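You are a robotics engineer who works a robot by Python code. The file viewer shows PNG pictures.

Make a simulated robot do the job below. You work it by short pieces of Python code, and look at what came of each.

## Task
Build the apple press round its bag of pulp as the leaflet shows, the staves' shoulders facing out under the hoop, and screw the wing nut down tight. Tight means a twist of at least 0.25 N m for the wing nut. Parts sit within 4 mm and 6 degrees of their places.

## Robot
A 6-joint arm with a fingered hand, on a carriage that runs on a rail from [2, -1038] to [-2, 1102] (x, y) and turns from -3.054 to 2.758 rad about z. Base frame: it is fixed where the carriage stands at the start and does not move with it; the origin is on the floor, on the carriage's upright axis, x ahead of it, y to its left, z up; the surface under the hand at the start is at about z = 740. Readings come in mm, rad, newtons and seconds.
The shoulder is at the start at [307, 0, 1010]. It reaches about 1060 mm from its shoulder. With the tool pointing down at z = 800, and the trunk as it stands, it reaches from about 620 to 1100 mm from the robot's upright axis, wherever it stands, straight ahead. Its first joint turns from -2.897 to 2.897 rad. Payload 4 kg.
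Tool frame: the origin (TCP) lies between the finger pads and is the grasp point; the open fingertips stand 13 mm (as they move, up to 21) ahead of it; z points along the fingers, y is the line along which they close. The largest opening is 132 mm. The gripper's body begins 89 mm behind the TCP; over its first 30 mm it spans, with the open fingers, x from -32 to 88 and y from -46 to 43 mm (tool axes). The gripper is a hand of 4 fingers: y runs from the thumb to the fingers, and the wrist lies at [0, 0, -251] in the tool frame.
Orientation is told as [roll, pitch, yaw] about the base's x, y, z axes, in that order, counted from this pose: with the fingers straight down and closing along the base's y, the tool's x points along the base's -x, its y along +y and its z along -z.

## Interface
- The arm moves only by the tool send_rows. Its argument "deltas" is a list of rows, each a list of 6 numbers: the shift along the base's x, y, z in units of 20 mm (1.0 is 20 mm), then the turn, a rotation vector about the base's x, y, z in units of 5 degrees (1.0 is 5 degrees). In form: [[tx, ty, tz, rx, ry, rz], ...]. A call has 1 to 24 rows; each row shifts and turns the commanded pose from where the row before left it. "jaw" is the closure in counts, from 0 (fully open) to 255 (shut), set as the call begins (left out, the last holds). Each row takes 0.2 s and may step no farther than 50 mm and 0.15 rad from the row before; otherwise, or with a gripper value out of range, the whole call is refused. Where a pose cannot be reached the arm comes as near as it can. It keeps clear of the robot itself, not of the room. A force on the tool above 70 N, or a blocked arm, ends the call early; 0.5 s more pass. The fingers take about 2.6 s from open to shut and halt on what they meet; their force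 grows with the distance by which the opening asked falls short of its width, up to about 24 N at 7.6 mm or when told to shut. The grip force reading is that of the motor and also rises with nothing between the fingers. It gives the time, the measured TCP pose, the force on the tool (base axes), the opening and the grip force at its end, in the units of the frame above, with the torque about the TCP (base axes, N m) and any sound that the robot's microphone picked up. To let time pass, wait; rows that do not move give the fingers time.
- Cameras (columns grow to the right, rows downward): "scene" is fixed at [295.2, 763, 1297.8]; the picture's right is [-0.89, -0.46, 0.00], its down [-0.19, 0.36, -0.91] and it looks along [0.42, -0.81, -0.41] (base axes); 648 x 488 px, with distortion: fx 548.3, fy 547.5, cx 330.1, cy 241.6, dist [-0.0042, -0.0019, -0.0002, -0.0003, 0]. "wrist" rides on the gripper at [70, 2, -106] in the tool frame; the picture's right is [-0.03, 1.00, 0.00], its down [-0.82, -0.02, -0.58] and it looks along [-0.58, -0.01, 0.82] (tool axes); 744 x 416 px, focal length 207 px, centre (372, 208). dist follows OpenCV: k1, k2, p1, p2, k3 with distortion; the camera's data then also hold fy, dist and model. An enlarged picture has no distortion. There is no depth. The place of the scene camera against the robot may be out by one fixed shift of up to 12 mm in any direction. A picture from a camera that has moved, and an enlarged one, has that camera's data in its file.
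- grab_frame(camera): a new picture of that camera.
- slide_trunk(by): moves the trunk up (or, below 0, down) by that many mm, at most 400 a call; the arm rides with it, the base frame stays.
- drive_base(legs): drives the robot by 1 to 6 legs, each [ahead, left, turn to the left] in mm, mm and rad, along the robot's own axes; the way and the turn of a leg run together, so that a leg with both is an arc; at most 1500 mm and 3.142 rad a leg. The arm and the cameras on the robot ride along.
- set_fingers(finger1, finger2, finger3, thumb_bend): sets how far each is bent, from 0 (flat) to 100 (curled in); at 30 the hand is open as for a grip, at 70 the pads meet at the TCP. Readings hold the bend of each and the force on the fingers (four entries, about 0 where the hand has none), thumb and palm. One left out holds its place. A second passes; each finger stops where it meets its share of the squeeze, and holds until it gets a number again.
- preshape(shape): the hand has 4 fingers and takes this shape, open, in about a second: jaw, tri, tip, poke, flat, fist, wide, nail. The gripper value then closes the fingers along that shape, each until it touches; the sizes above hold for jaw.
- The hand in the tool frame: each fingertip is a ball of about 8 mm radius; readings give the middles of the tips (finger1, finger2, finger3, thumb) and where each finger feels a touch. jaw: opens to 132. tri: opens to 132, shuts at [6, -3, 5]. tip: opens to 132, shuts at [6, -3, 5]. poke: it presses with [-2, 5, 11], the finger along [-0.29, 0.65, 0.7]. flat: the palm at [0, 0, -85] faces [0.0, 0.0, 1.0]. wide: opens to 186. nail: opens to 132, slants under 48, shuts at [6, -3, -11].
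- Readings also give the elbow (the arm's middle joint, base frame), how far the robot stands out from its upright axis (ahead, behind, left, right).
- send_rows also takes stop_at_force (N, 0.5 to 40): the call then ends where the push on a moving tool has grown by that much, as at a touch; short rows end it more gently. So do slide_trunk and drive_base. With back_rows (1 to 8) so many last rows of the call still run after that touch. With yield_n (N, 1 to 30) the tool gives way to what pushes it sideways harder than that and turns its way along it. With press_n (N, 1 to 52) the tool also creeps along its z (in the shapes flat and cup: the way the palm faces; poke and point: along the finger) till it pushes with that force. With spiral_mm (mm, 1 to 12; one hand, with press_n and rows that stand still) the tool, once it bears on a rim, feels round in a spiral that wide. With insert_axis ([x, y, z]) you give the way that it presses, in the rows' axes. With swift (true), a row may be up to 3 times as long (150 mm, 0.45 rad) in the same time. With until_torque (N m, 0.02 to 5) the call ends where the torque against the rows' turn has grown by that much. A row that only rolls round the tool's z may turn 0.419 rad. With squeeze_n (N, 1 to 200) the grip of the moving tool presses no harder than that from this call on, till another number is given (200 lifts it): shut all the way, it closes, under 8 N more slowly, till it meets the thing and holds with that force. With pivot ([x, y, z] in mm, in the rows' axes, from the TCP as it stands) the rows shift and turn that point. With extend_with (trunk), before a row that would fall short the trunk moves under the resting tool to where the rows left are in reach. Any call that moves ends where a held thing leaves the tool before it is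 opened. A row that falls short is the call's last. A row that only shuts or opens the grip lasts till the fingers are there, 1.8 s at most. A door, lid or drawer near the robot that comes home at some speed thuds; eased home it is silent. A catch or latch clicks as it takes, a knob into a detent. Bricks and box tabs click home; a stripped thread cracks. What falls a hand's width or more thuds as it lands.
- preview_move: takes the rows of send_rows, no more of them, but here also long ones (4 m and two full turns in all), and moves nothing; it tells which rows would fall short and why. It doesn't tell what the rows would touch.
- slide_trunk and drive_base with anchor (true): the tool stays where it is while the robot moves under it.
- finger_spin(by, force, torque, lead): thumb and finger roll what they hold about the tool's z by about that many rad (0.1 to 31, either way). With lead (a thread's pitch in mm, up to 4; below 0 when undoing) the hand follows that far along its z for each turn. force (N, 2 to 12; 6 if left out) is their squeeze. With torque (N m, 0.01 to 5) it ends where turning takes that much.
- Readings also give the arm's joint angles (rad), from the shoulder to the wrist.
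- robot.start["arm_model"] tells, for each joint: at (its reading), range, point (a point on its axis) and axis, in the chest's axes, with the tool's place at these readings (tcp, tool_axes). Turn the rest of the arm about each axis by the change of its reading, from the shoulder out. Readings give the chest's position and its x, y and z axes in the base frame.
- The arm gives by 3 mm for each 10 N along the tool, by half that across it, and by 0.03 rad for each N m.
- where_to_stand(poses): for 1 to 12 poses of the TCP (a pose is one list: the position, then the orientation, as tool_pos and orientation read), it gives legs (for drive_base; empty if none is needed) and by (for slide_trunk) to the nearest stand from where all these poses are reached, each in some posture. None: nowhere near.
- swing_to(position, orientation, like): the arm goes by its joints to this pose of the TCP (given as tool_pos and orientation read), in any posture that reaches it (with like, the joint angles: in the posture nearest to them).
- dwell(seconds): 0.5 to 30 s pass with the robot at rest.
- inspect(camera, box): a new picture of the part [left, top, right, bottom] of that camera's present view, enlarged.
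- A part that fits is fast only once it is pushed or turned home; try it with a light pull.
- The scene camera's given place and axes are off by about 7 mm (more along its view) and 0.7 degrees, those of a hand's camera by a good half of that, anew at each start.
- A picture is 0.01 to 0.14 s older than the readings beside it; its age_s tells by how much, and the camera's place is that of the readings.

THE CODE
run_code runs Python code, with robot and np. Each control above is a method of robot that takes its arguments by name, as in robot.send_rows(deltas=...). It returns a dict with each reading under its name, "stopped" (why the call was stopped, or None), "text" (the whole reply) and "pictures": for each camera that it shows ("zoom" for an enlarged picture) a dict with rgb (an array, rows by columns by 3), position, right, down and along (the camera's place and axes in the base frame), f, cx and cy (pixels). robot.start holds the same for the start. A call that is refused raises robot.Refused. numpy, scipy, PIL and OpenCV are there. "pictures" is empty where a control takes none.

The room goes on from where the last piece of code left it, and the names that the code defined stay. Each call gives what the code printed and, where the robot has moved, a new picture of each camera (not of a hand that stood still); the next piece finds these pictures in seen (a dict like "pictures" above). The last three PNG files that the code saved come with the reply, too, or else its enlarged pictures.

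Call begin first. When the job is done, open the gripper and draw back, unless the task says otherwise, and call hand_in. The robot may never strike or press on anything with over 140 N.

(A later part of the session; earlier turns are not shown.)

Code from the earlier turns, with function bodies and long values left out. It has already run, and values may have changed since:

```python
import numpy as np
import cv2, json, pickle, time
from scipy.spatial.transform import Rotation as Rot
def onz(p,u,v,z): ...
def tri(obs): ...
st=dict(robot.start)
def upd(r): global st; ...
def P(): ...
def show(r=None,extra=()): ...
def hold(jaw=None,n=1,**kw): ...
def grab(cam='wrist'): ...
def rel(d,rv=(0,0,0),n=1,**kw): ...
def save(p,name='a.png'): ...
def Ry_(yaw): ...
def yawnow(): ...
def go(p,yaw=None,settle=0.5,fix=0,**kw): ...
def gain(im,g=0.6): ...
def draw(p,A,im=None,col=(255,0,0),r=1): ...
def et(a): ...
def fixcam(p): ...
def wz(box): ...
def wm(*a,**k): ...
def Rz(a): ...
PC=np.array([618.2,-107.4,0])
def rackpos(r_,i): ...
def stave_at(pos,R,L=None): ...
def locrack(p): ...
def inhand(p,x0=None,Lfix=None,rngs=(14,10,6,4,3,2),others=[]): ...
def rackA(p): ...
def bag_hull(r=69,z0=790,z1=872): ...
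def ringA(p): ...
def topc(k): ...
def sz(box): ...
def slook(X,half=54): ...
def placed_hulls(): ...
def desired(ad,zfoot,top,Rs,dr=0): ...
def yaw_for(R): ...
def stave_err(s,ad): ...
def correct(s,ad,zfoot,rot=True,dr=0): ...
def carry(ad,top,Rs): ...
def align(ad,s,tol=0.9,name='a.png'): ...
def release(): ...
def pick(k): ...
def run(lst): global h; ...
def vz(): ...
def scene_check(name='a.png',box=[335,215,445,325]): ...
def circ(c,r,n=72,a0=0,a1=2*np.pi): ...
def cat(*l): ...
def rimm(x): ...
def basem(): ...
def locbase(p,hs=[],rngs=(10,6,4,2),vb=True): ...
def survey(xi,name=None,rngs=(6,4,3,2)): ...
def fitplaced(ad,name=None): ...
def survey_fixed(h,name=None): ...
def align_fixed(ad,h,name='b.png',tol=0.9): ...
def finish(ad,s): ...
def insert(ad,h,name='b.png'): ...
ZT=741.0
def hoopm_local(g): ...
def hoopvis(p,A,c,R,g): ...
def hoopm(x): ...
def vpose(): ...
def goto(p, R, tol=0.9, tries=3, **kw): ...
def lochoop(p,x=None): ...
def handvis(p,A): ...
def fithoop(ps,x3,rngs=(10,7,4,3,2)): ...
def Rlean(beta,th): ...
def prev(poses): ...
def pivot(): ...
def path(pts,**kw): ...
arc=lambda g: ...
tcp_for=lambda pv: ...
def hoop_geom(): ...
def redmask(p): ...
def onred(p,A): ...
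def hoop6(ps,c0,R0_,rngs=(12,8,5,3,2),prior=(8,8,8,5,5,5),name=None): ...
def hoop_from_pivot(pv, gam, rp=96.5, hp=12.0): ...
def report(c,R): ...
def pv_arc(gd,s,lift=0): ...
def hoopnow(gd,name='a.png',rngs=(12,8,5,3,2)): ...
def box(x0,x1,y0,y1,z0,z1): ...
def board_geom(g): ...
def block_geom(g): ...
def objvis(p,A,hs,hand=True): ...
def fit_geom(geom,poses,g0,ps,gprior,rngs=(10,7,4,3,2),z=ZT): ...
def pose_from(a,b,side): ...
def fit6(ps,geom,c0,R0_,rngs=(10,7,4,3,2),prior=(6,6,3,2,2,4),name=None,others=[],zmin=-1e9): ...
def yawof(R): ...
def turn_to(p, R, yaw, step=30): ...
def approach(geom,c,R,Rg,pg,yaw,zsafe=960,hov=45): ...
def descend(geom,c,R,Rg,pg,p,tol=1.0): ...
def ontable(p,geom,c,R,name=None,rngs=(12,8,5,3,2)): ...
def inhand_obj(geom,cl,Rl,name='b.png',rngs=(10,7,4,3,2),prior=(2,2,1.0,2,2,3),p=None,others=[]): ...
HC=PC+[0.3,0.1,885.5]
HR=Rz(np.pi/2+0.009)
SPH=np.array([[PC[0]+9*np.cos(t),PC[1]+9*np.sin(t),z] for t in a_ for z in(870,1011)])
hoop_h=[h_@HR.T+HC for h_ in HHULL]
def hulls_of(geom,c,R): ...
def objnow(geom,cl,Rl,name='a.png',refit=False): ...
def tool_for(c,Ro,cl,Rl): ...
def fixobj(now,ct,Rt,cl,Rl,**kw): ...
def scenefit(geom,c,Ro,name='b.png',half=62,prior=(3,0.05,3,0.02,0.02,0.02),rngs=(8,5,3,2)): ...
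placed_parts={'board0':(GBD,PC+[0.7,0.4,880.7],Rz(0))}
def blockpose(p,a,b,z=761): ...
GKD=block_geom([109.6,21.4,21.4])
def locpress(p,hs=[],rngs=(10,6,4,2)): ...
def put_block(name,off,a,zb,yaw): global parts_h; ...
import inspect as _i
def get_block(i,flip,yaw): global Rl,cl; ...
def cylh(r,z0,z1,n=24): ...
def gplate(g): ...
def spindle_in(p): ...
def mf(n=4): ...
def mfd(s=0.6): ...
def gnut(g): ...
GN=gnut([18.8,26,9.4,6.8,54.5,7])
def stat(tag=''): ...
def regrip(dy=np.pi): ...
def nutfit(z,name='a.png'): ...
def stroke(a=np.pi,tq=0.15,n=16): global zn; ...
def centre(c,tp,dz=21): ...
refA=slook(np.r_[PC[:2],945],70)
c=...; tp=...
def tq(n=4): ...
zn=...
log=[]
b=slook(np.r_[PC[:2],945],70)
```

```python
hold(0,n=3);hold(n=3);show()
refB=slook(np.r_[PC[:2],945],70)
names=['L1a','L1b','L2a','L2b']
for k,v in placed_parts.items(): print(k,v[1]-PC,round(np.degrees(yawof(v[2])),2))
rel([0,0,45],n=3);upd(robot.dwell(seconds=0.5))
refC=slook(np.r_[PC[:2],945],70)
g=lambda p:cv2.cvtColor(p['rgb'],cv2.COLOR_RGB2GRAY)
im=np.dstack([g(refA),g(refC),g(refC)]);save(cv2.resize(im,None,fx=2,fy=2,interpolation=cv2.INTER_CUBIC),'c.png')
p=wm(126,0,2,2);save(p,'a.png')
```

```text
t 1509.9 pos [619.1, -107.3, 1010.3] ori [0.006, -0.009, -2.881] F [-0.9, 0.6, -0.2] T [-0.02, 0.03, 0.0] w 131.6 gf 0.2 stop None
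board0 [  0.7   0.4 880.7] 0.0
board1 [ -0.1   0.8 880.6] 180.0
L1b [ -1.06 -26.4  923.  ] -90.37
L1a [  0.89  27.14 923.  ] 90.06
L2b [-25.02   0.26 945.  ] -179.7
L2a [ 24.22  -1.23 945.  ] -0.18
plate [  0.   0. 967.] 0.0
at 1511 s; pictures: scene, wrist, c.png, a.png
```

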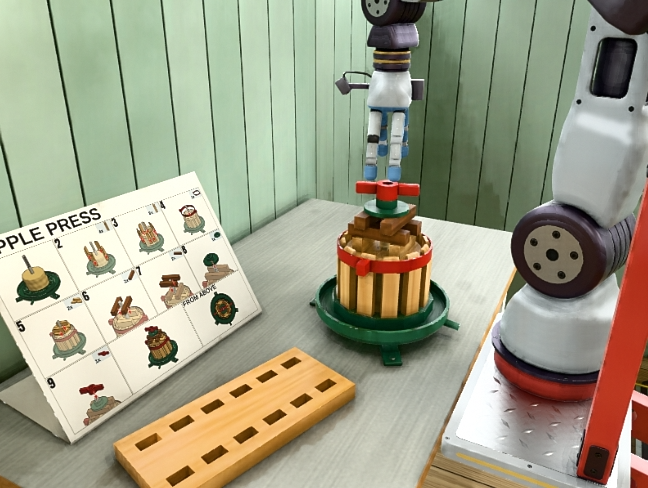

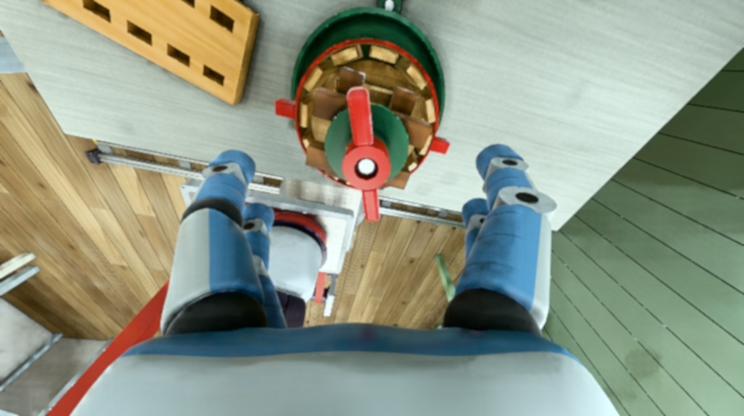

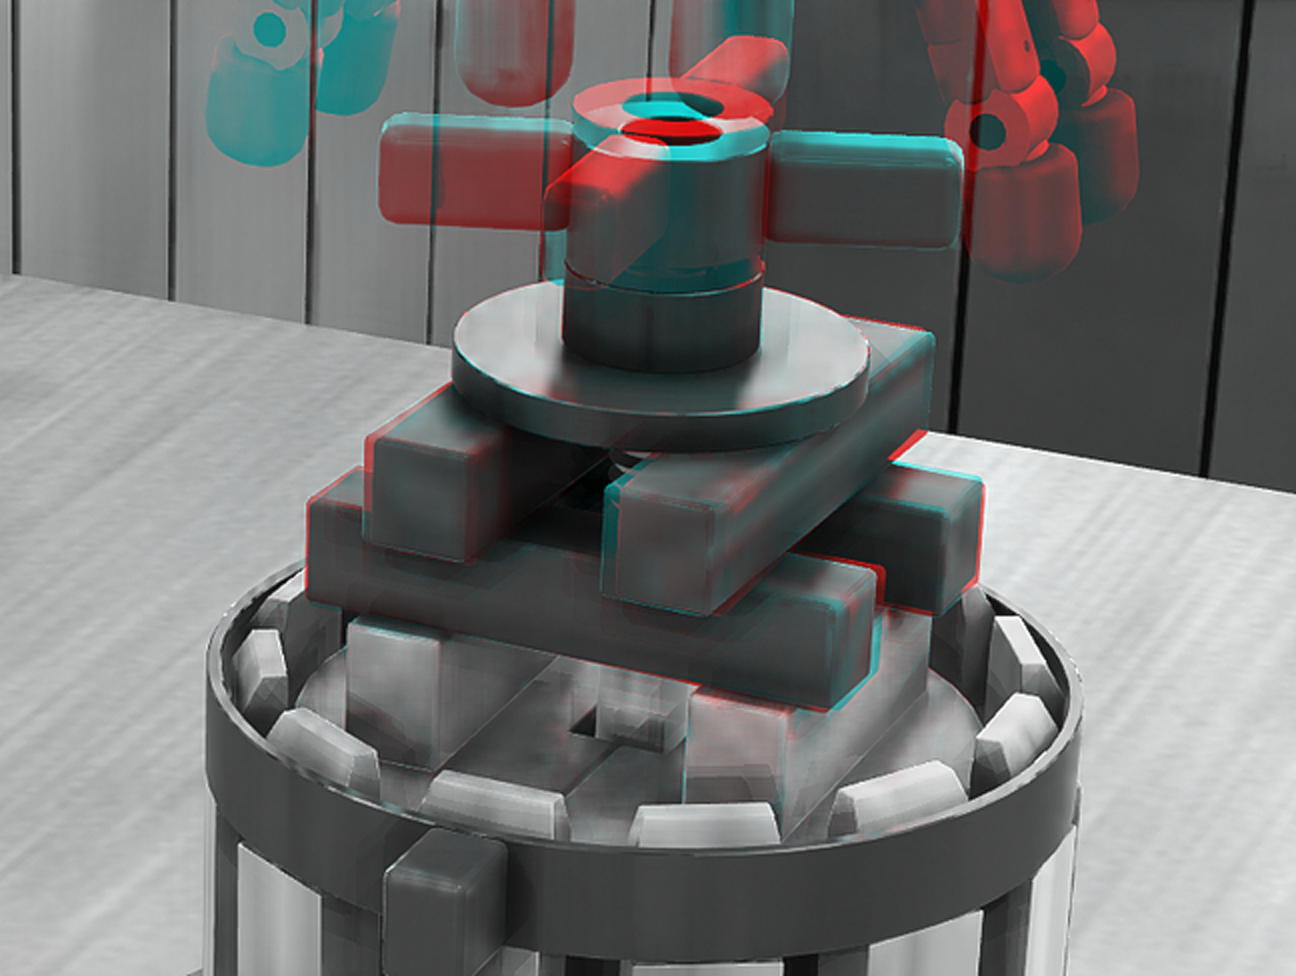

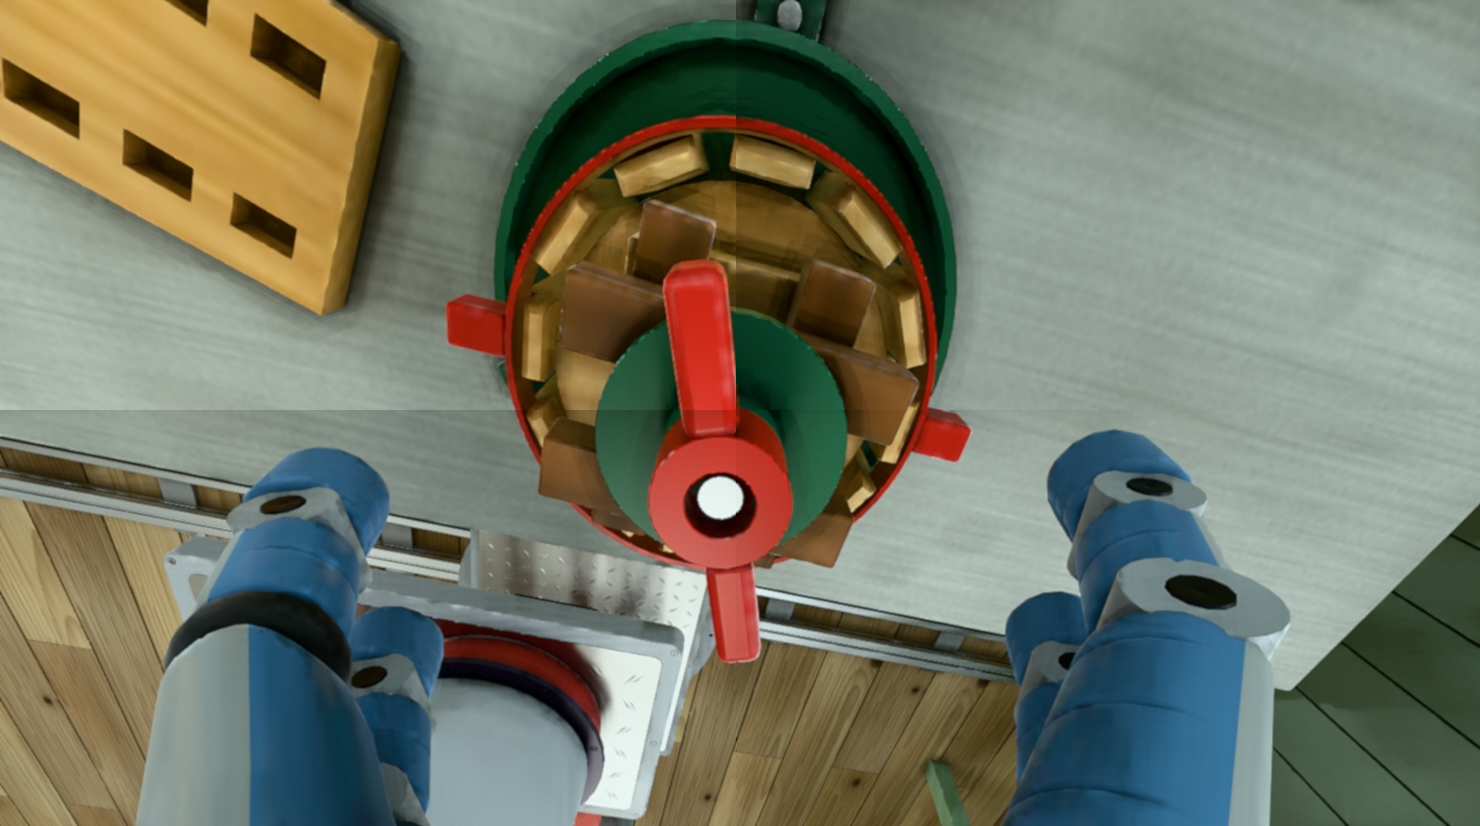

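```python
def survey():
    VV=[]
    go(np.r_[P()[:2],1060],settle=0)
    for yaw in [-4.712,-3.142,-1.571,0.0]:
        xt=Ry_(yaw)[:,0]
        go(np.r_[PC[:2]-xt[:2]*20,1060],yaw,step=30)
        p=wm(126,0,2,2);q,x_,e,n,A=locpress(p,hulls_of(GN,np.r_[PC[:2],991],Rz(an_nut)));print(x_,e,n)
        VV.append((p,q))
    return VV
an_nut=-2.88+np.pi/2+0.05
VV=survey()
sc_=slook(np.r_[PC[:2],945],70)
def fitblocks(ps,tag,init=None):
    res={}
    for k in names:
        g_,c0,R0=(init or placed_parts)[k]
        oth=placed_hulls()+hoop_h+[SPH]+hulls_of(GN,np.r_[PC[:2],991],Rz(an_nut))+sum([hulls_of(*v) for kk,v in (init or placed_parts).items() if kk!=k],[])
        c,R,e,n=fit6(ps,GKD,c0,R0,(8,6,4,3,2),(3,3,0.1,0.01,0.01,4),None,others=oth);res[k]=(GKD,c,R)
        print(tag,k,np.round((c-PC)[:2],1),round(np.degrees(yawof(R)),2),e,n)
    return res
rot=lambda v,a:(v[0],np.r_[PC[:2],0]+Rz(a)@(v[1]-np.r_[PC[:2],0]),Rz(a)@v[2])
init=dict(placed_parts)
for k in ['L1a','L1b']: init[k]=rot(init[k],np.radians(-1.3))
for k in ['L2a','L2b']: init[k]=rot(init[k],np.radians(-2.3))
r1=fitblocks([q for p,q in VV],'loc',init);r2=fitblocks([p for p,q in VV],'raw',init);r3=fitblocks([sc_],'scene',init);r4=fitblocks([refA],'before')
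A=np.concatenate([GKD[0][0]@v[2].T+v[1] for v in r1.values()]);hs=sum([hulls_of(*v) for v in r1.values()],[])+hulls_of(*placed_parts['plate'])
save(np.vstack([np.hstack([draw(VV[i][1],A[objvis(VV[i][1],A,hs)],col=(0,255,255))[0:620,420:1020] for i in j]) for j in [(0,1),(2,3)]]),'a.png')
```

```text
[ 0.05 -4.24 -0.45 11.49  2.1   8.14] 0.25 167
[ 1.87 -4.39 -0.27  8.34  4.43  0.01] 0.31 164
[ 0.86 -1.7   0.75  5.88 -0.06 -0.01] 0.32 146
[-0.86 -4.05  1.31 10.83 -4.05  0.02] 0.27 167
loc L1a [ 2.6 26.9] 87.26 0.51 78
loc L1b [ -1.1 -26.9] -92.16 0.29 84
loc L2a [25.1 -2.6] -3.0 0.4 102
loc L2b [-24.9   1.3] 177.35 0.46 90
raw L1a [ 2.  27.4] 86.89 0.44 63
raw L1b [ -1.3 -25.3] -92.86 0.35 63
raw L2a [24.4 -1.5] -3.01 0.17 72
raw L2b [-24.8   3. ] 177.17 0.29 74
scene L1a [ 2.8 26.4] 86.84 0.2 45
scene L1b [ -0.9 -26.4] -91.29 0.13 30
scene L2a [24.6 -2.1] -2.79 0.12 36
scene L2b [-24.9   1.5] 177.2 0.2 49
before L1a [ 1.5 26.3] 89.41 0.18 39
before L1b [  0.2 -27. ] -89.1 0.17 28
before L2a [24.8 -1.1] 0.2 0.1 33
before L2b [-25.   -0.1] 179.88 0.23 49
at 1526 s; pictures: scene, wrist, a.png
```

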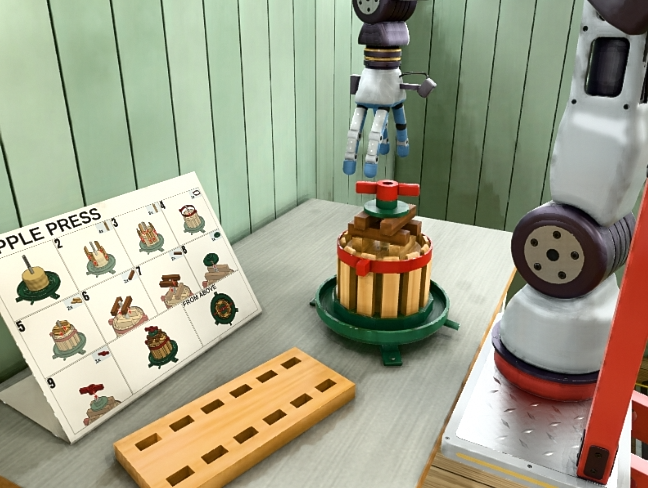

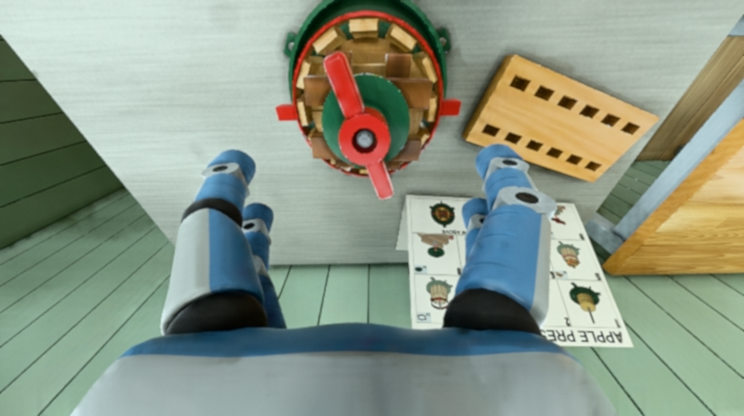

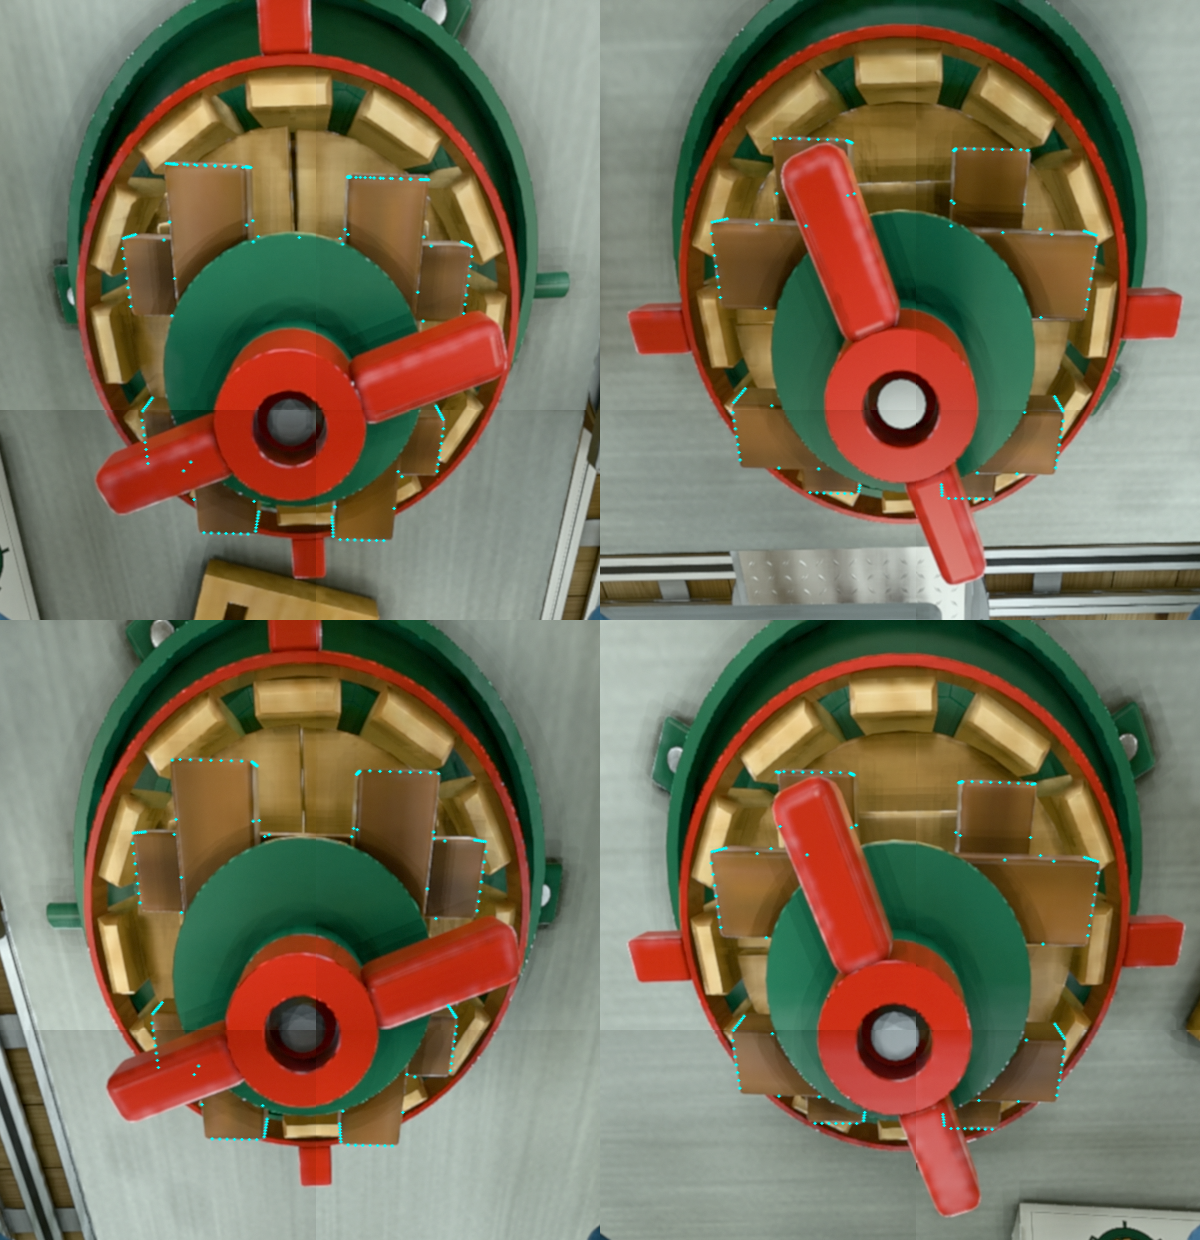

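```python
upd(robot.dwell(seconds=25))
sc2=slook(np.r_[PC[:2],945],70);r5=fitblocks([sc2],'scene',r3)
def nutangle(ps,a0):
    c,R,e,n=fit6(ps,GN,np.r_[PC[:2],990.7],Rz(a0),(8,6,4,3,2),(1,1,0.5,0.01,0.01,5),None);return np.round(c-PC,1),round(np.degrees(yawof(R)),2),e,n
print(nutangle([sc_],an_nut),nutangle([sc2],an_nut),nutangle([q for p,q in VV],an_nut))
go(np.r_[P()[:2],1100],settle=0);go([760,50,1100],0,settle=0);go([790,50,1040],0)
pl=grab();save(pl,'a.png')
```

```text
scene L1a [ 2.8 26.4] 86.76 0.14 45
scene L1b [ -0.8 -26.6] -91.26 0.19 33
scene L2a [24.7 -2.1] -2.77 0.16 37
scene L2b [-24.9   1.4] 177.17 0.2 48
(array([ -5.8,  13.8, 995.7]), np.float64(-70.4), 0.46, 86) (array([ -5.4,  12.9, 995.4]), np.float64(-70.17), 0.43, 89) (array([  0.4,  -2.3, 990.7]), np.float64(-71.08), 0.43, 178)
at 1555 s; pictures: scene, wrist, a.png
```

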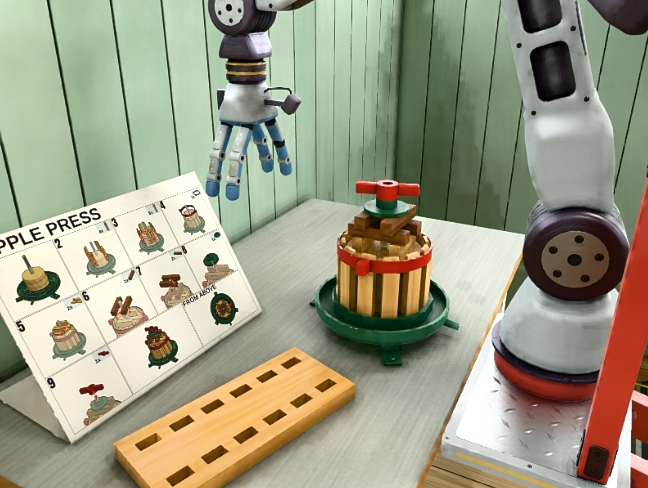

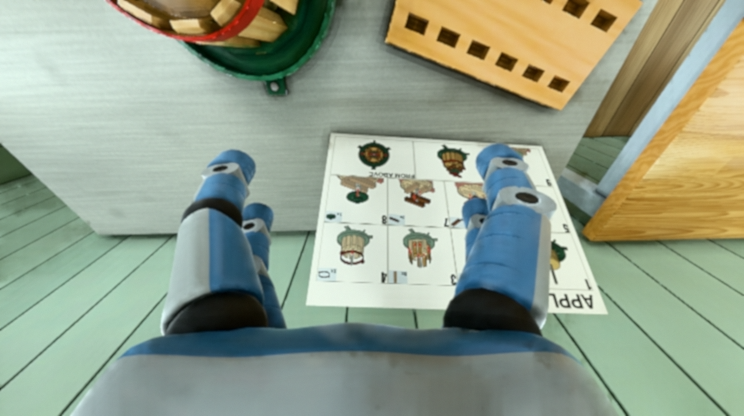

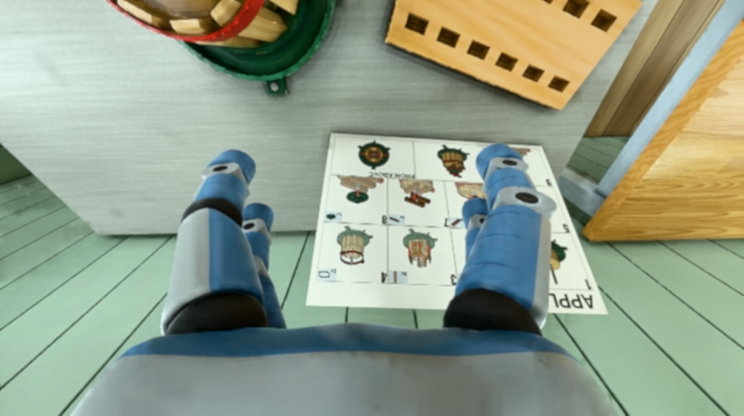

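```python
pA=fixcam(grab())
go([800,50,880],0,step=20,stop_at_force=5)
pB=fixcam(grab());save(pB,'a.png')
```

```text
at 1563 s; pictures: scene, wrist, a.png
```

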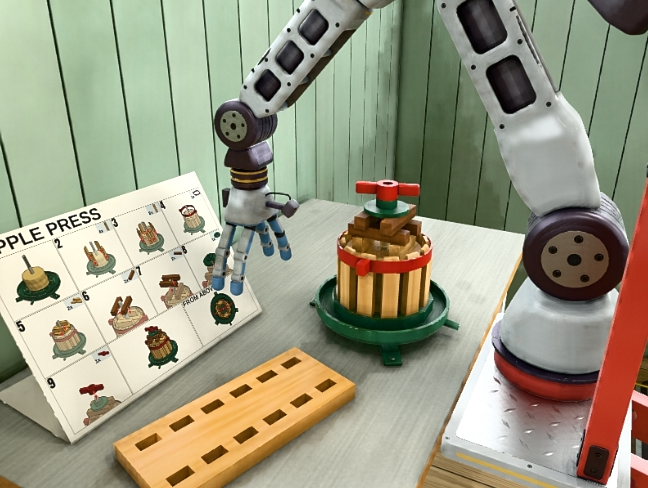

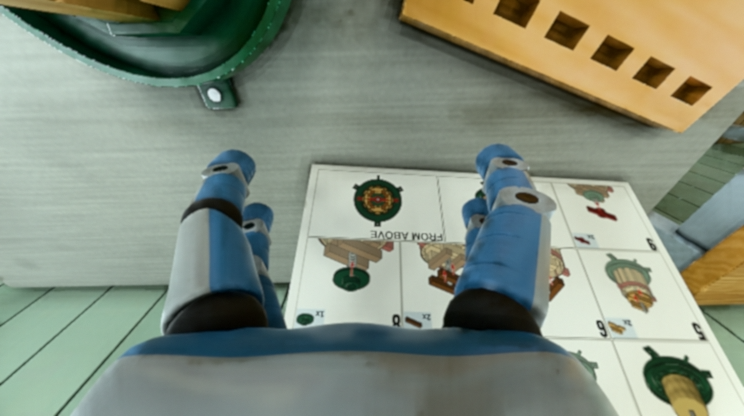

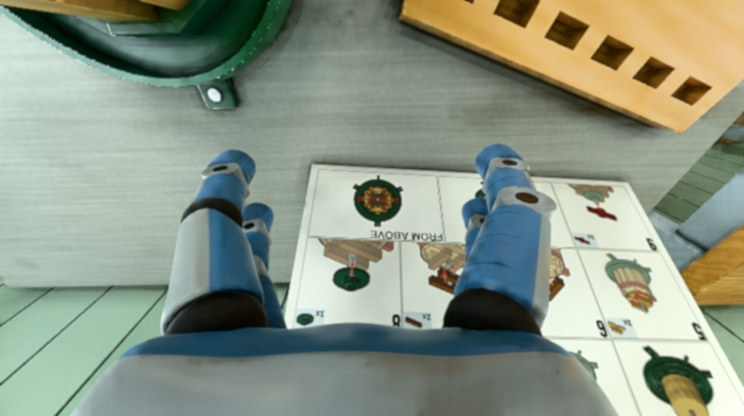

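```python
zl=wz([316,166,440,235.3])
# leaflet plane from corners seen in two views
cA=np.array([[332,132],[546,146],[607,314],[306,305]],float)
BL=onz(pB,np.array([311.5,163.5]),ZT+2);BR=onz(pB,np.array([628.,182.5]),ZT+2);print(BL,BR)
ctr=tri([pA,pB],[np.array([374,155.]),np.array([377,200.])]) if 1 else None
print(ctr)
save(gain(cv2.resize(zl['rgb'],None,fx=2,fy=2,interpolation=cv2.INTER_CUBIC),1.0) if 0 else cv2.resize(zl['rgb'],None,fx=2,fy=2,interpolation=cv2.INTER_CUBIC),'a.png')
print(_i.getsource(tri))
```

```text
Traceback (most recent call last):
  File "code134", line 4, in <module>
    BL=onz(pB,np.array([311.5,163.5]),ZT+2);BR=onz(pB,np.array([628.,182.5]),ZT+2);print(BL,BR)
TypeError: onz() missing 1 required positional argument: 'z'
at 1563 s; pictures: 2411_zoom.png
```

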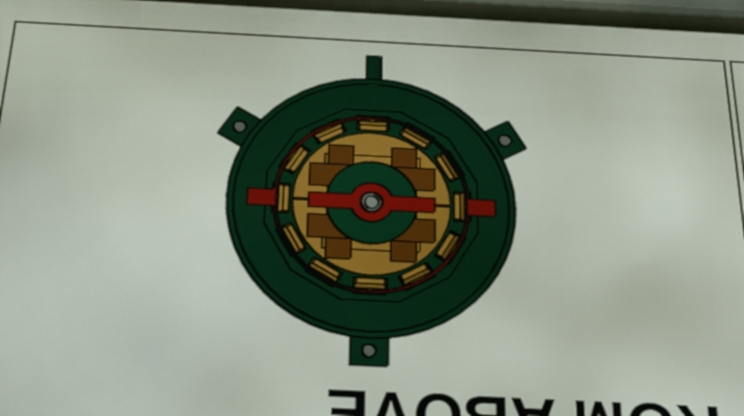

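```python
go([790,50,1100],0,step=30,settle=0)
go(np.r_[PC[:2],1100],-2.81,step=30,settle=0)
go(np.r_[PC[:2]+[0.3,-0.3],1040],-2.81,step=20)
goto(np.r_[PC[:2]+[0.3,-0.3],1011.7],Ry_(-2.81),stop_at_force=4)
zn=990.7
c,R,tp,Rt=nutfit(zn);centre(c,tp)
hold(255,n=4);hold(n=2);stat('grip')
def snap(): return slook(np.r_[PC[:2],945],70)
def blk(ps,init,tag=''):
    res={};o=[]
    for k in names:
        g_,c0,R0=init[k]
        oth=placed_hulls()+hoop_h+[SPH]+hulls_of(*placed_parts['plate'])+sum([hulls_of(*v) for kk,v in init.items() if kk!=k and kk in names],[])
        c,R,e,n=fit6([ps],GKD,c0,R0,(8,6,4,3,2),(1.5,1.5,0.1,0.01,0.01,4),None,others=oth);res[k]=(GKD,c,R)
        o.append('%s (%.1f,%.1f) %.1f'%(k,*(c-PC)[:2],(np.degrees(yawof(R))+45)%90-45))
    print(tag,' | '.join(o));return res
S=[('grip',snap())]
for k in range(4):
    r=rel([0,0,0.1],[0,0,0.15],n=2);print(round(yawnow(),3),r['time'],r['wrist_torque'],r['ft_force']);S.append((round(yawnow(),3),snap()))
cur=r5
for t_,s_ in S: cur=blk(s_,cur,t_)
```

```text
nut in tool [-1.63  1.21 21.9 ] dyaw [0.11 0.   0.54] 0.24 55 abs [ -1.32   0.03 990.7 ]
grip nut [ -0.    -1.51 989.11] yaw -2.807 dF [-0.5 -1.8 -0.1] T [-0.08, 0.04, 0.06] []
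-2.665 1584.1 [-0.1, 0.04, -0.2] [-0.5, 1.1, -2.1]
-2.516 1585.0 [-0.09, -0.02, -0.14] [2.9, -2.2, -3.1]
-2.358 1585.9 [-0.04, 0.0, -0.1] [0.4, 0.0, -3.2]
-2.209 1586.8 [-0.07, -0.03, -0.03] [-0.1, 0.2, -2.3]
grip L1a (2.8,26.4) -3.3 | L1b (-0.8,-26.5) -1.4 | L2a (24.8,-2.2) -2.7 | L2b (-24.9,1.4) -2.8
-2.665 L1a (2.7,26.4) -3.0 | L1b (-0.8,-26.5) -1.2 | L2a (24.9,-2.1) -2.4 | L2b (-24.9,1.2) -2.6
-2.516 L1a (2.6,26.1) -2.0 | L1b (-0.8,-26.6) -1.2 | L2a (24.9,-2.2) -2.2 | L2b (-24.9,1.0) -2.4
-2.358 L1a (2.7,26.2) -2.7 | L1b (-0.7,-26.7) -1.1 | L2a (24.9,-2.3) -2.3 | L2b (-24.8,0.7) -2.4
-2.209 L1a (2.6,26.1) -1.9 | L1b (-0.7,-26.7) -1.1 | L2a (24.8,-2.1) -2.4 | L2b (-24.9,1.0) -2.5
at 1587 s; pictures: scene, wrist, a.png
```

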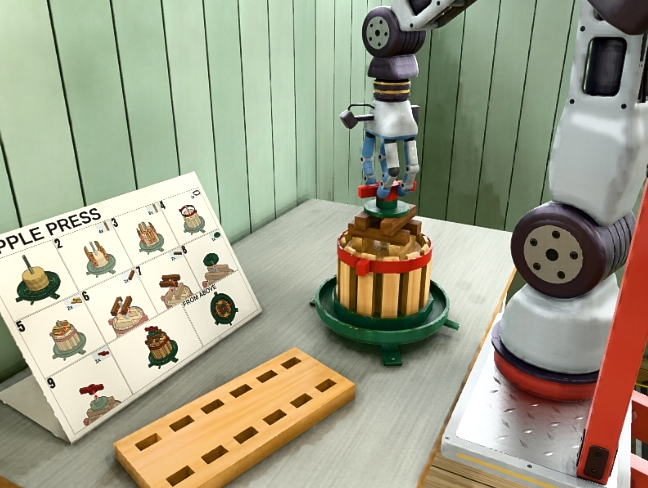

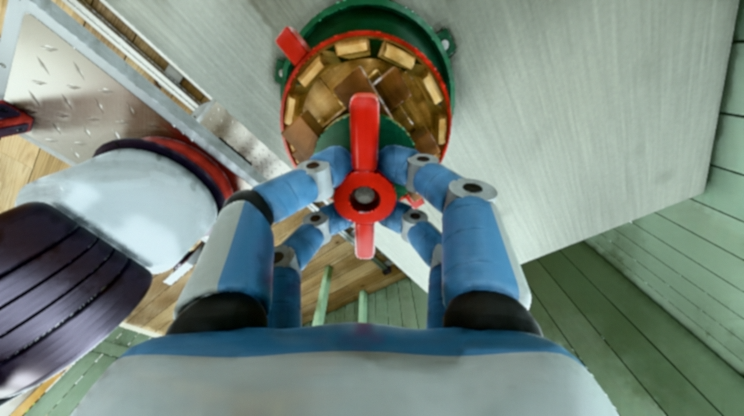

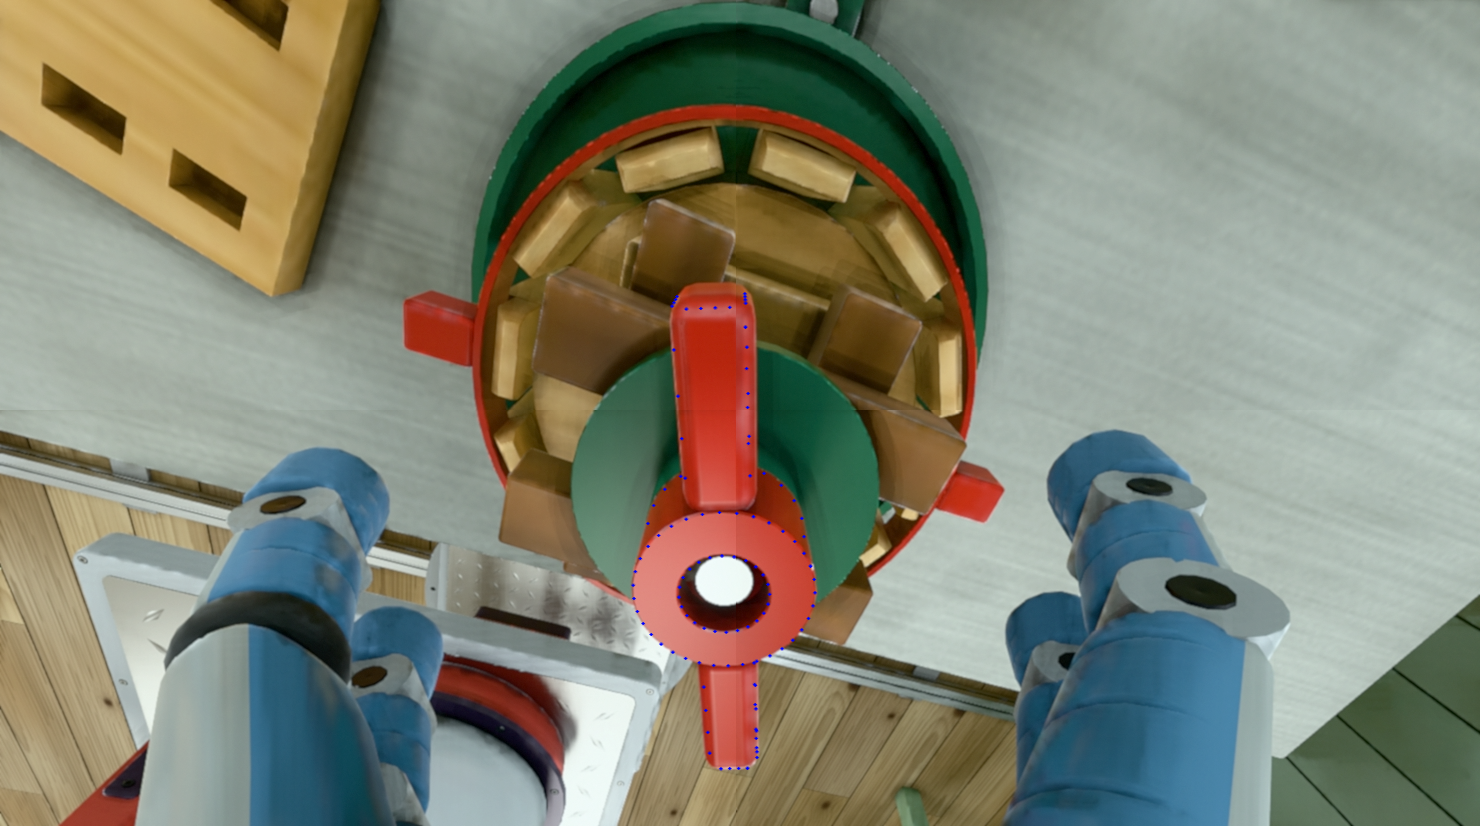

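```python
S=[]
def turn(a,n,tag='',pic=True,**kw):
    r=rel([0,0,4*a/(2*np.pi)],[0,0,a],n=n,**kw);print(tag,round(yawnow(),3),r['time'],r['wrist_torque'],r['ft_force'],r['stopped'] or '',[l for l in r['text'].split('\n') if 'sound' in l.lower() or 'crack' in l.lower()])
    if pic: S.append((round(yawnow(),3),snap()))
    return r
turn(-2.93-yawnow(),4,'tight',until_torque=0.45)
turn(0.11,1,'unwind')
for k in range(4): turn(0.05,24,'slow')
turn(-2.3-yawnow(),2,'loose')
for t_,s_ in S: cur=blk(s_,cur,t_)
```

```text
tight -2.911 1588.6 [-0.03, 0.04, 0.26] [-1.2, -0.4, -0.4] stopped in row 4: the torque grew by the amount asked; the commanded pose is now the measured one []
unwind -2.82 1590.1 [-0.09, 0.03, -0.25] [-0.1, -3.2, 3.1]  []
slow -2.771 1595.4 [-0.03, 0.02, -0.27] [0.1, 1.3, 3.3]  []
slow -2.722 1600.7 [-0.02, 0.01, -0.27] [1.2, -0.3, 0.1]  []
slow -2.667 1606.0 [-0.06, 0.01, -0.24] [2.4, 1.9, 2.7]  []
slow -2.614 1611.3 [-0.07, -0.02, -0.16] [-0.1, 0.0, 2.8]  []
loose -2.293 1612.3 [-0.08, -0.01, -0.09] [0.0, 0.3, 6.9]  []
-2.911 L1a (2.7,26.3) -2.6 | L1b (-0.8,-26.6) -1.4 | L2a (24.8,-2.1) -2.6 | L2b (-24.9,1.5) -2.8
-2.82 L1a (2.6,26.0) -1.7 | L1b (-0.7,-26.5) -1.0 | L2a (24.8,-2.0) -2.4 | L2b (-25.0,1.4) -2.5
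-2.771 L1a (2.3,26.1) -1.6 | L1b (-0.5,-26.7) -0.5 | L2a (24.8,-1.8) -1.6 | L2b (-25.0,1.2) -1.8
-2.722 L1a (1.8,26.1) -0.5 | L1b (-0.2,-26.7) 0.0 | L2a (24.8,-1.5) -0.9 | L2b (-25.4,0.7) -0.7
-2.667 L1a (1.5,26.2) -0.0 | L1b (0.1,-26.8) 0.8 | L2a (24.8,-1.3) -0.2 | L2b (-25.2,0.5) -0.4
-2.614 L1a (1.3,26.0) 0.9 | L1b (0.3,-26.9) 1.3 | L2a (24.7,-1.1) 0.3 | L2b (-25.2,0.2) 0.2
-2.293 L1a (1.3,25.8) 1.0 | L1b (0.4,-27.3) 1.3 | L2a (24.9,-1.3) 0.3 | L2b (-25.1,0.0) 0.2
at 1612 s; pictures: scene, wrist, 2454_zoom.png, 2456_zoom.png, 2458_zoom.png
```

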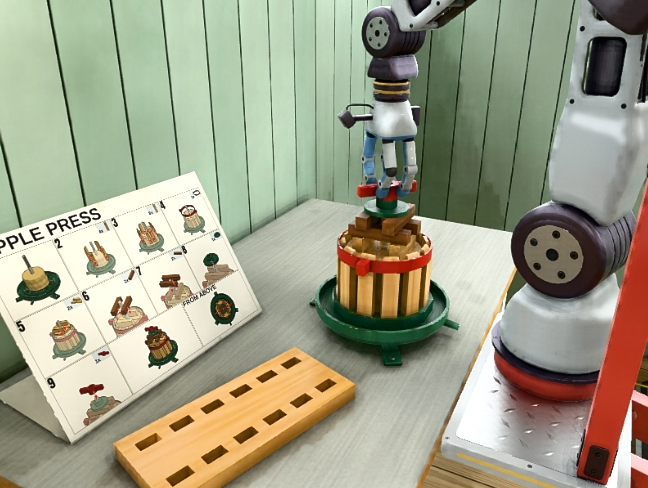

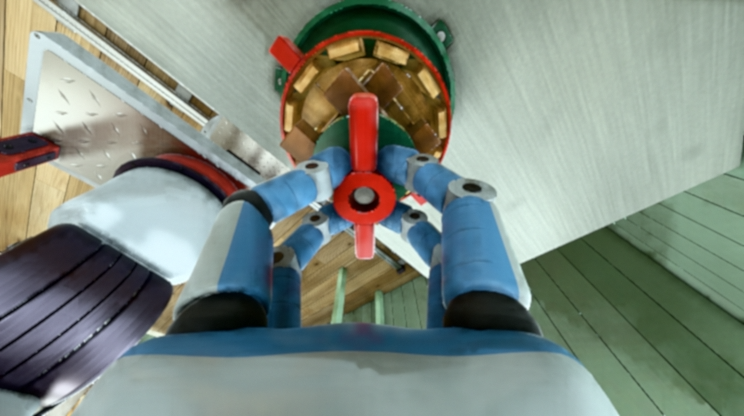

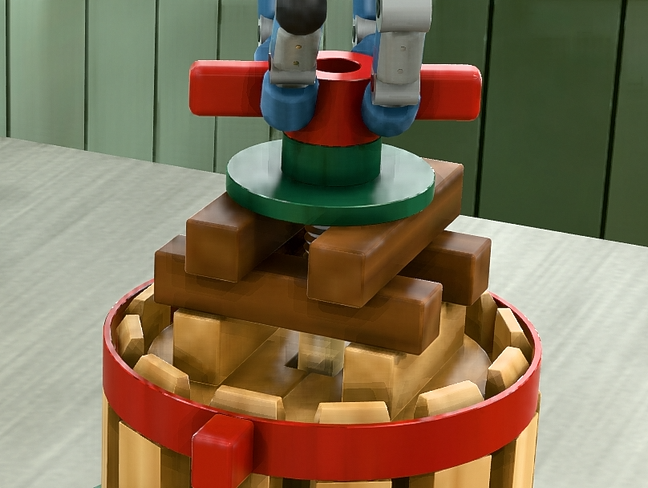

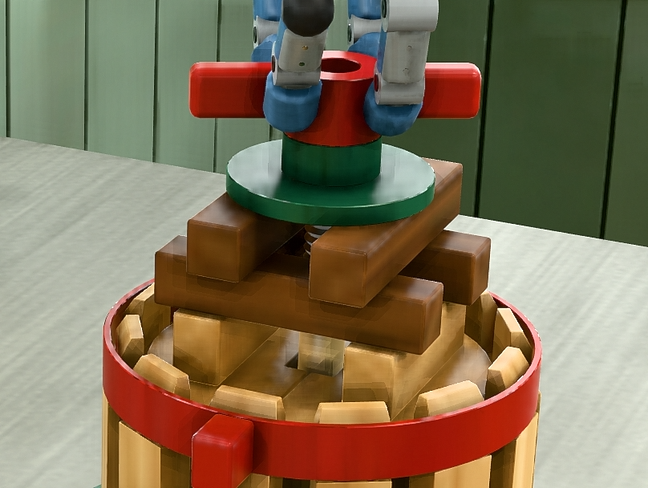

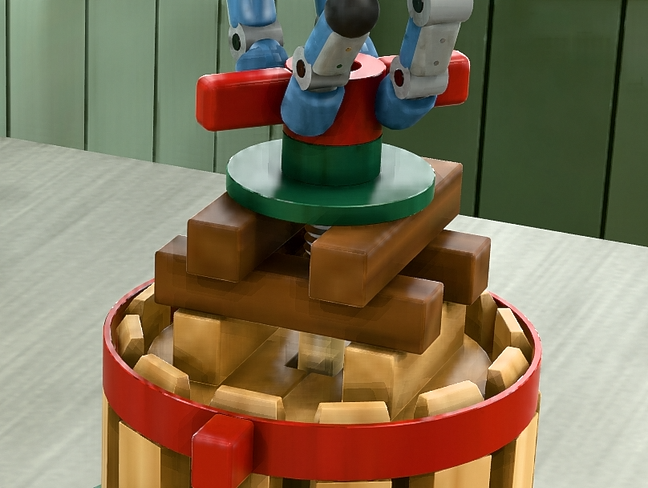

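```python
r=turn(-2.85-yawnow(),4,'t1',pic=False,until_torque=0.6)
r=turn(-3.04-yawnow(),4,'t2',pic=False,until_torque=0.3)
T1=r['wrist_torque'][2]
if T1<0.42 and not r['stopped']:
    r=turn(-0.07,2,'t3',pic=False,until_torque=0.2)
r=rel([0,0,0],[0,0,0.035],n=1,jaw=120);print(r['time'],r['wrist_torque'],r['grip_width'])
hold(0,n=3);hold(n=2);show()
s_=snap();cur=blk(s_,cur,'final');save(s_,'c.png')
c,R,tp,Rt=nutfit(990.6);print(np.degrees(yawof(R)))
```

```text
t1 -2.837 1613.6 [-0.01, 0.0, 0.39] [-1.1, 1.1, 2.1]  []
t2 -3.039 1614.9 [-0.02, 0.11, 0.6] [-0.8, 0.0, 3.1]  []
1615.6 [0.01, 0.01, 0.0] 20.1
t 1618.7 pos [617.9, -108.4, 1008.5] ori [0.004, -0.005, -3.02] F [0.1, 0.4, -0.2] T [0.02, 0.01, -0.01] w 131.6 gf 0.1 stop None
final L1a (1.3,26.2) 0.6 | L1b (0.1,-26.6) 0.9 | L2a (24.8,-0.9) 0.0 | L2b (-25.3,0.7) -0.2
 nut in tool [ 0.07 -0.32 16.9 ] dyaw [ 0.17 -0.1   0.83] 0.4 71 abs [  0.18   0.09 990.6 ]
-82.34487590388451
at 1619 s; pictures: scene, wrist, c.png, a.png
```

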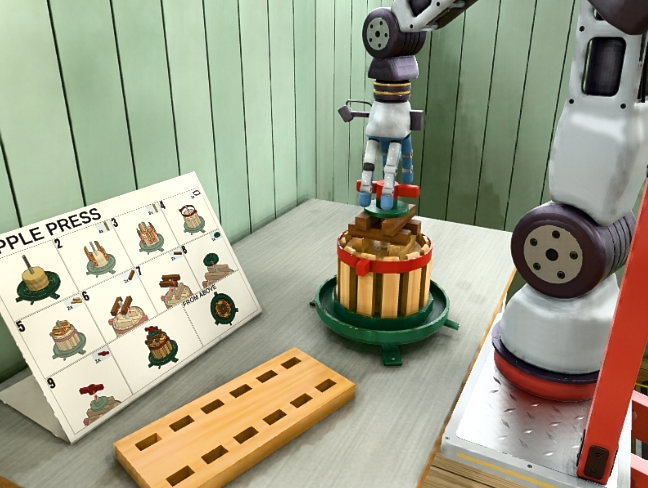

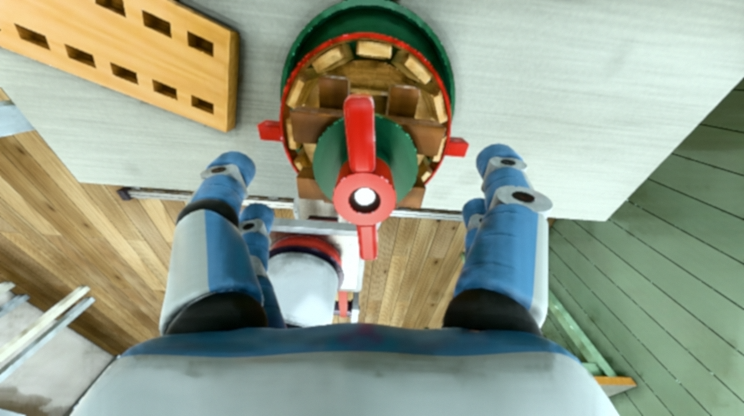

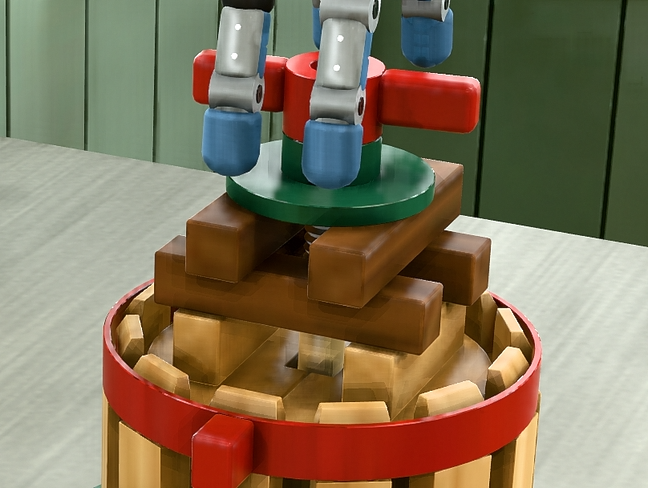

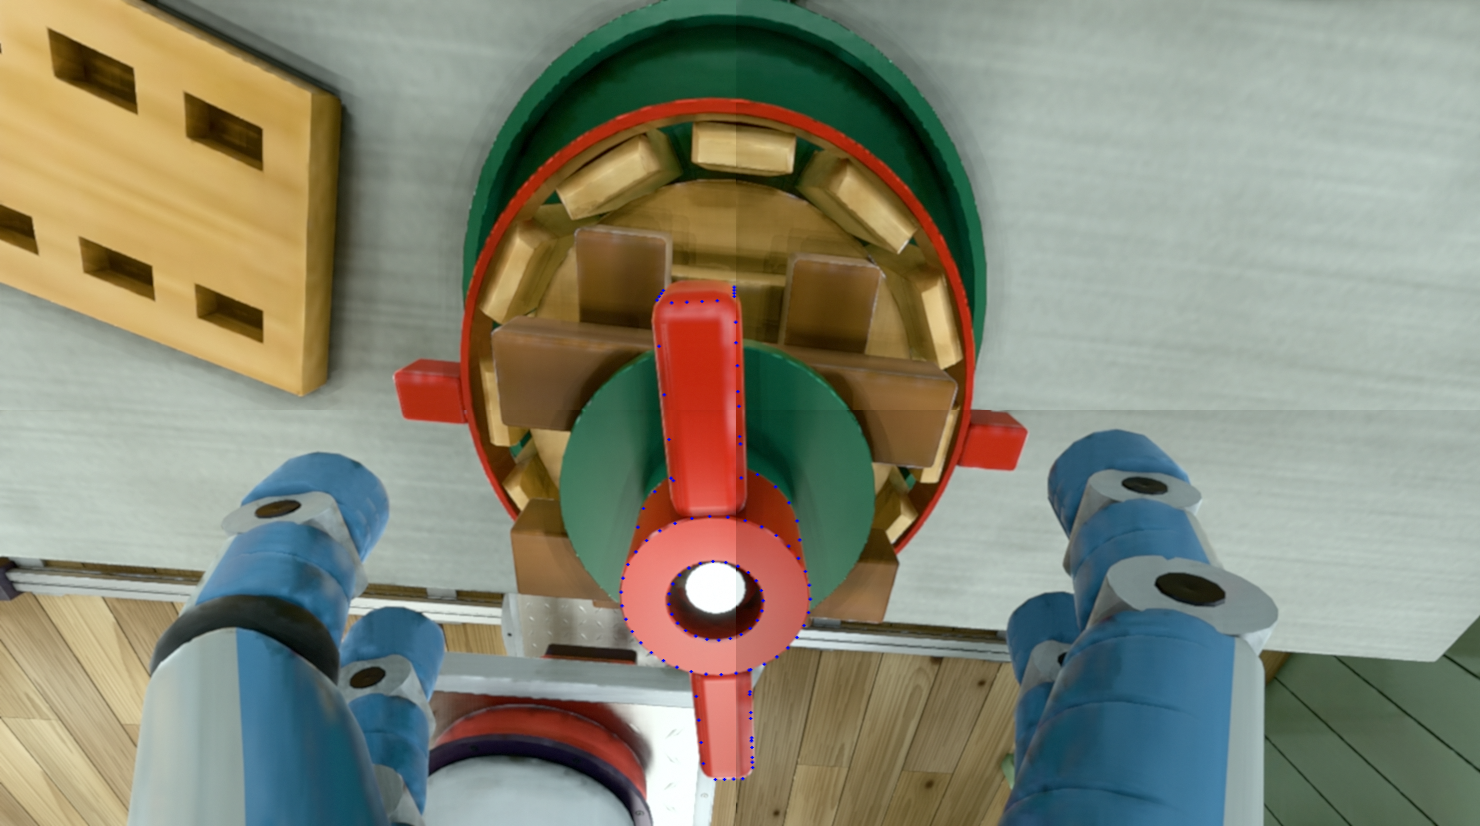

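```python
rel([0,0,50],n=4);upd(robot.dwell(seconds=0.5));e1=snap()
an_nut=np.radians(-82.3)
VV=survey()
go(np.r_[P()[:2],1120]);upd(robot.dwell(seconds=20));e2=snap()
print('nut',nutangle([q for p,q in VV],an_nut));print('picture change',np.abs(g(e1)[30:].astype(int)-g(e2)[30:]).mean())
init=dict(placed_parts);init.update(cur)
r1=fitblocks([q for p,q in VV],'loc',init);r2=fitblocks([p for p,q in VV],'raw',init);cur=blk(e2,cur,'scene')
init.update(r1)
for k in ['board0','board1','plate']:
    g_,c0,R0=init[k]
    oth=placed_hulls()+hoop_h+[SPH]+hulls_of(GN,np.r_[PC[:2],991],Rz(an_nut))+sum([hulls_of(*v) for kk,v in init.items() if kk!=k],[])
    c,R,e,n=fit6([q for p,q in VV]+[e2],g_,c0,R0,(6,4,3,2),(2,2,1,0.5,0.5,3 if k!='plate' else 0.01),None,others=oth);print(k,np.round(c-PC,1),np.round(np.degrees(Rot.from_matrix(R).as_euler('xyz')),1),e,n)
print('hoop',HC-PC,np.degrees(Rot.from_matrix(HR).as_euler('xyz')))
save(np.vstack([np.hstack([VV[i][1]['rgb'][0:620,420:1020] for i in j]) for j in [(0,1),(2,3)]]),'a.png')
save(slook(np.r_[PC[:2],880],150),'b.png')
im=np.dstack([g(e1),g(e2),g(e2)]);save(im,'c.png')
```

```text
[ 0.96 -3.8  -0.12 12.34  0.56  7.57] 0.22 167
[ 2.35 -3.07 -0.14  8.74  5.01  0.02] 0.28 164
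[ 0.39 -1.76  1.76  7.07 -0.06  0.  ] 0.35 153
[-0.62 -3.39  0.11  9.21 -1.61  9.44] 0.28 163
nut (array([  0.4,  -2.1, 990.7]), np.float64(-82.04), 0.48, 179)
picture change 1.5298264057361584
loc L1a [ 1.  27.1] 89.86 0.5 64
loc L1b [ -0.  -26.9] -89.53 0.24 66
loc L2a [25.1 -1.3] -0.75 0.58 93
loc L2b [-25.    0.1] -179.8 0.47 92
raw L1a [ 0.9 27.3] 89.85 0.38 64
raw L1b [ -0.7 -26.1] -89.98 0.36 81
raw L2a [24.3 -0.8] -0.02 0.42 71
raw L2b [-25.2   0.6] 179.77 0.3 81
scene L1a (1.3,26.1) 0.7 | L1b (0.1,-26.7) 0.9 | L2a (24.7,-0.8) -0.1 | L2b (-25.3,0.8) -0.2
board0 [  0.3   0.2 880.5] [0.4 0.1 0.7] 0.44 86
board1 [  0.5   0.3 880.2] [ -0.2  -0.  179.8] 0.35 81
plate [  0.3  -1.6 966.7] [-0.3  0.2 -0. ] 0.52 185
hoop [  0.3   0.1 885.5] [ 0.    0.   90.52]
at 1656 s; pictures: scene, wrist, a.png, b.png, c.png
```

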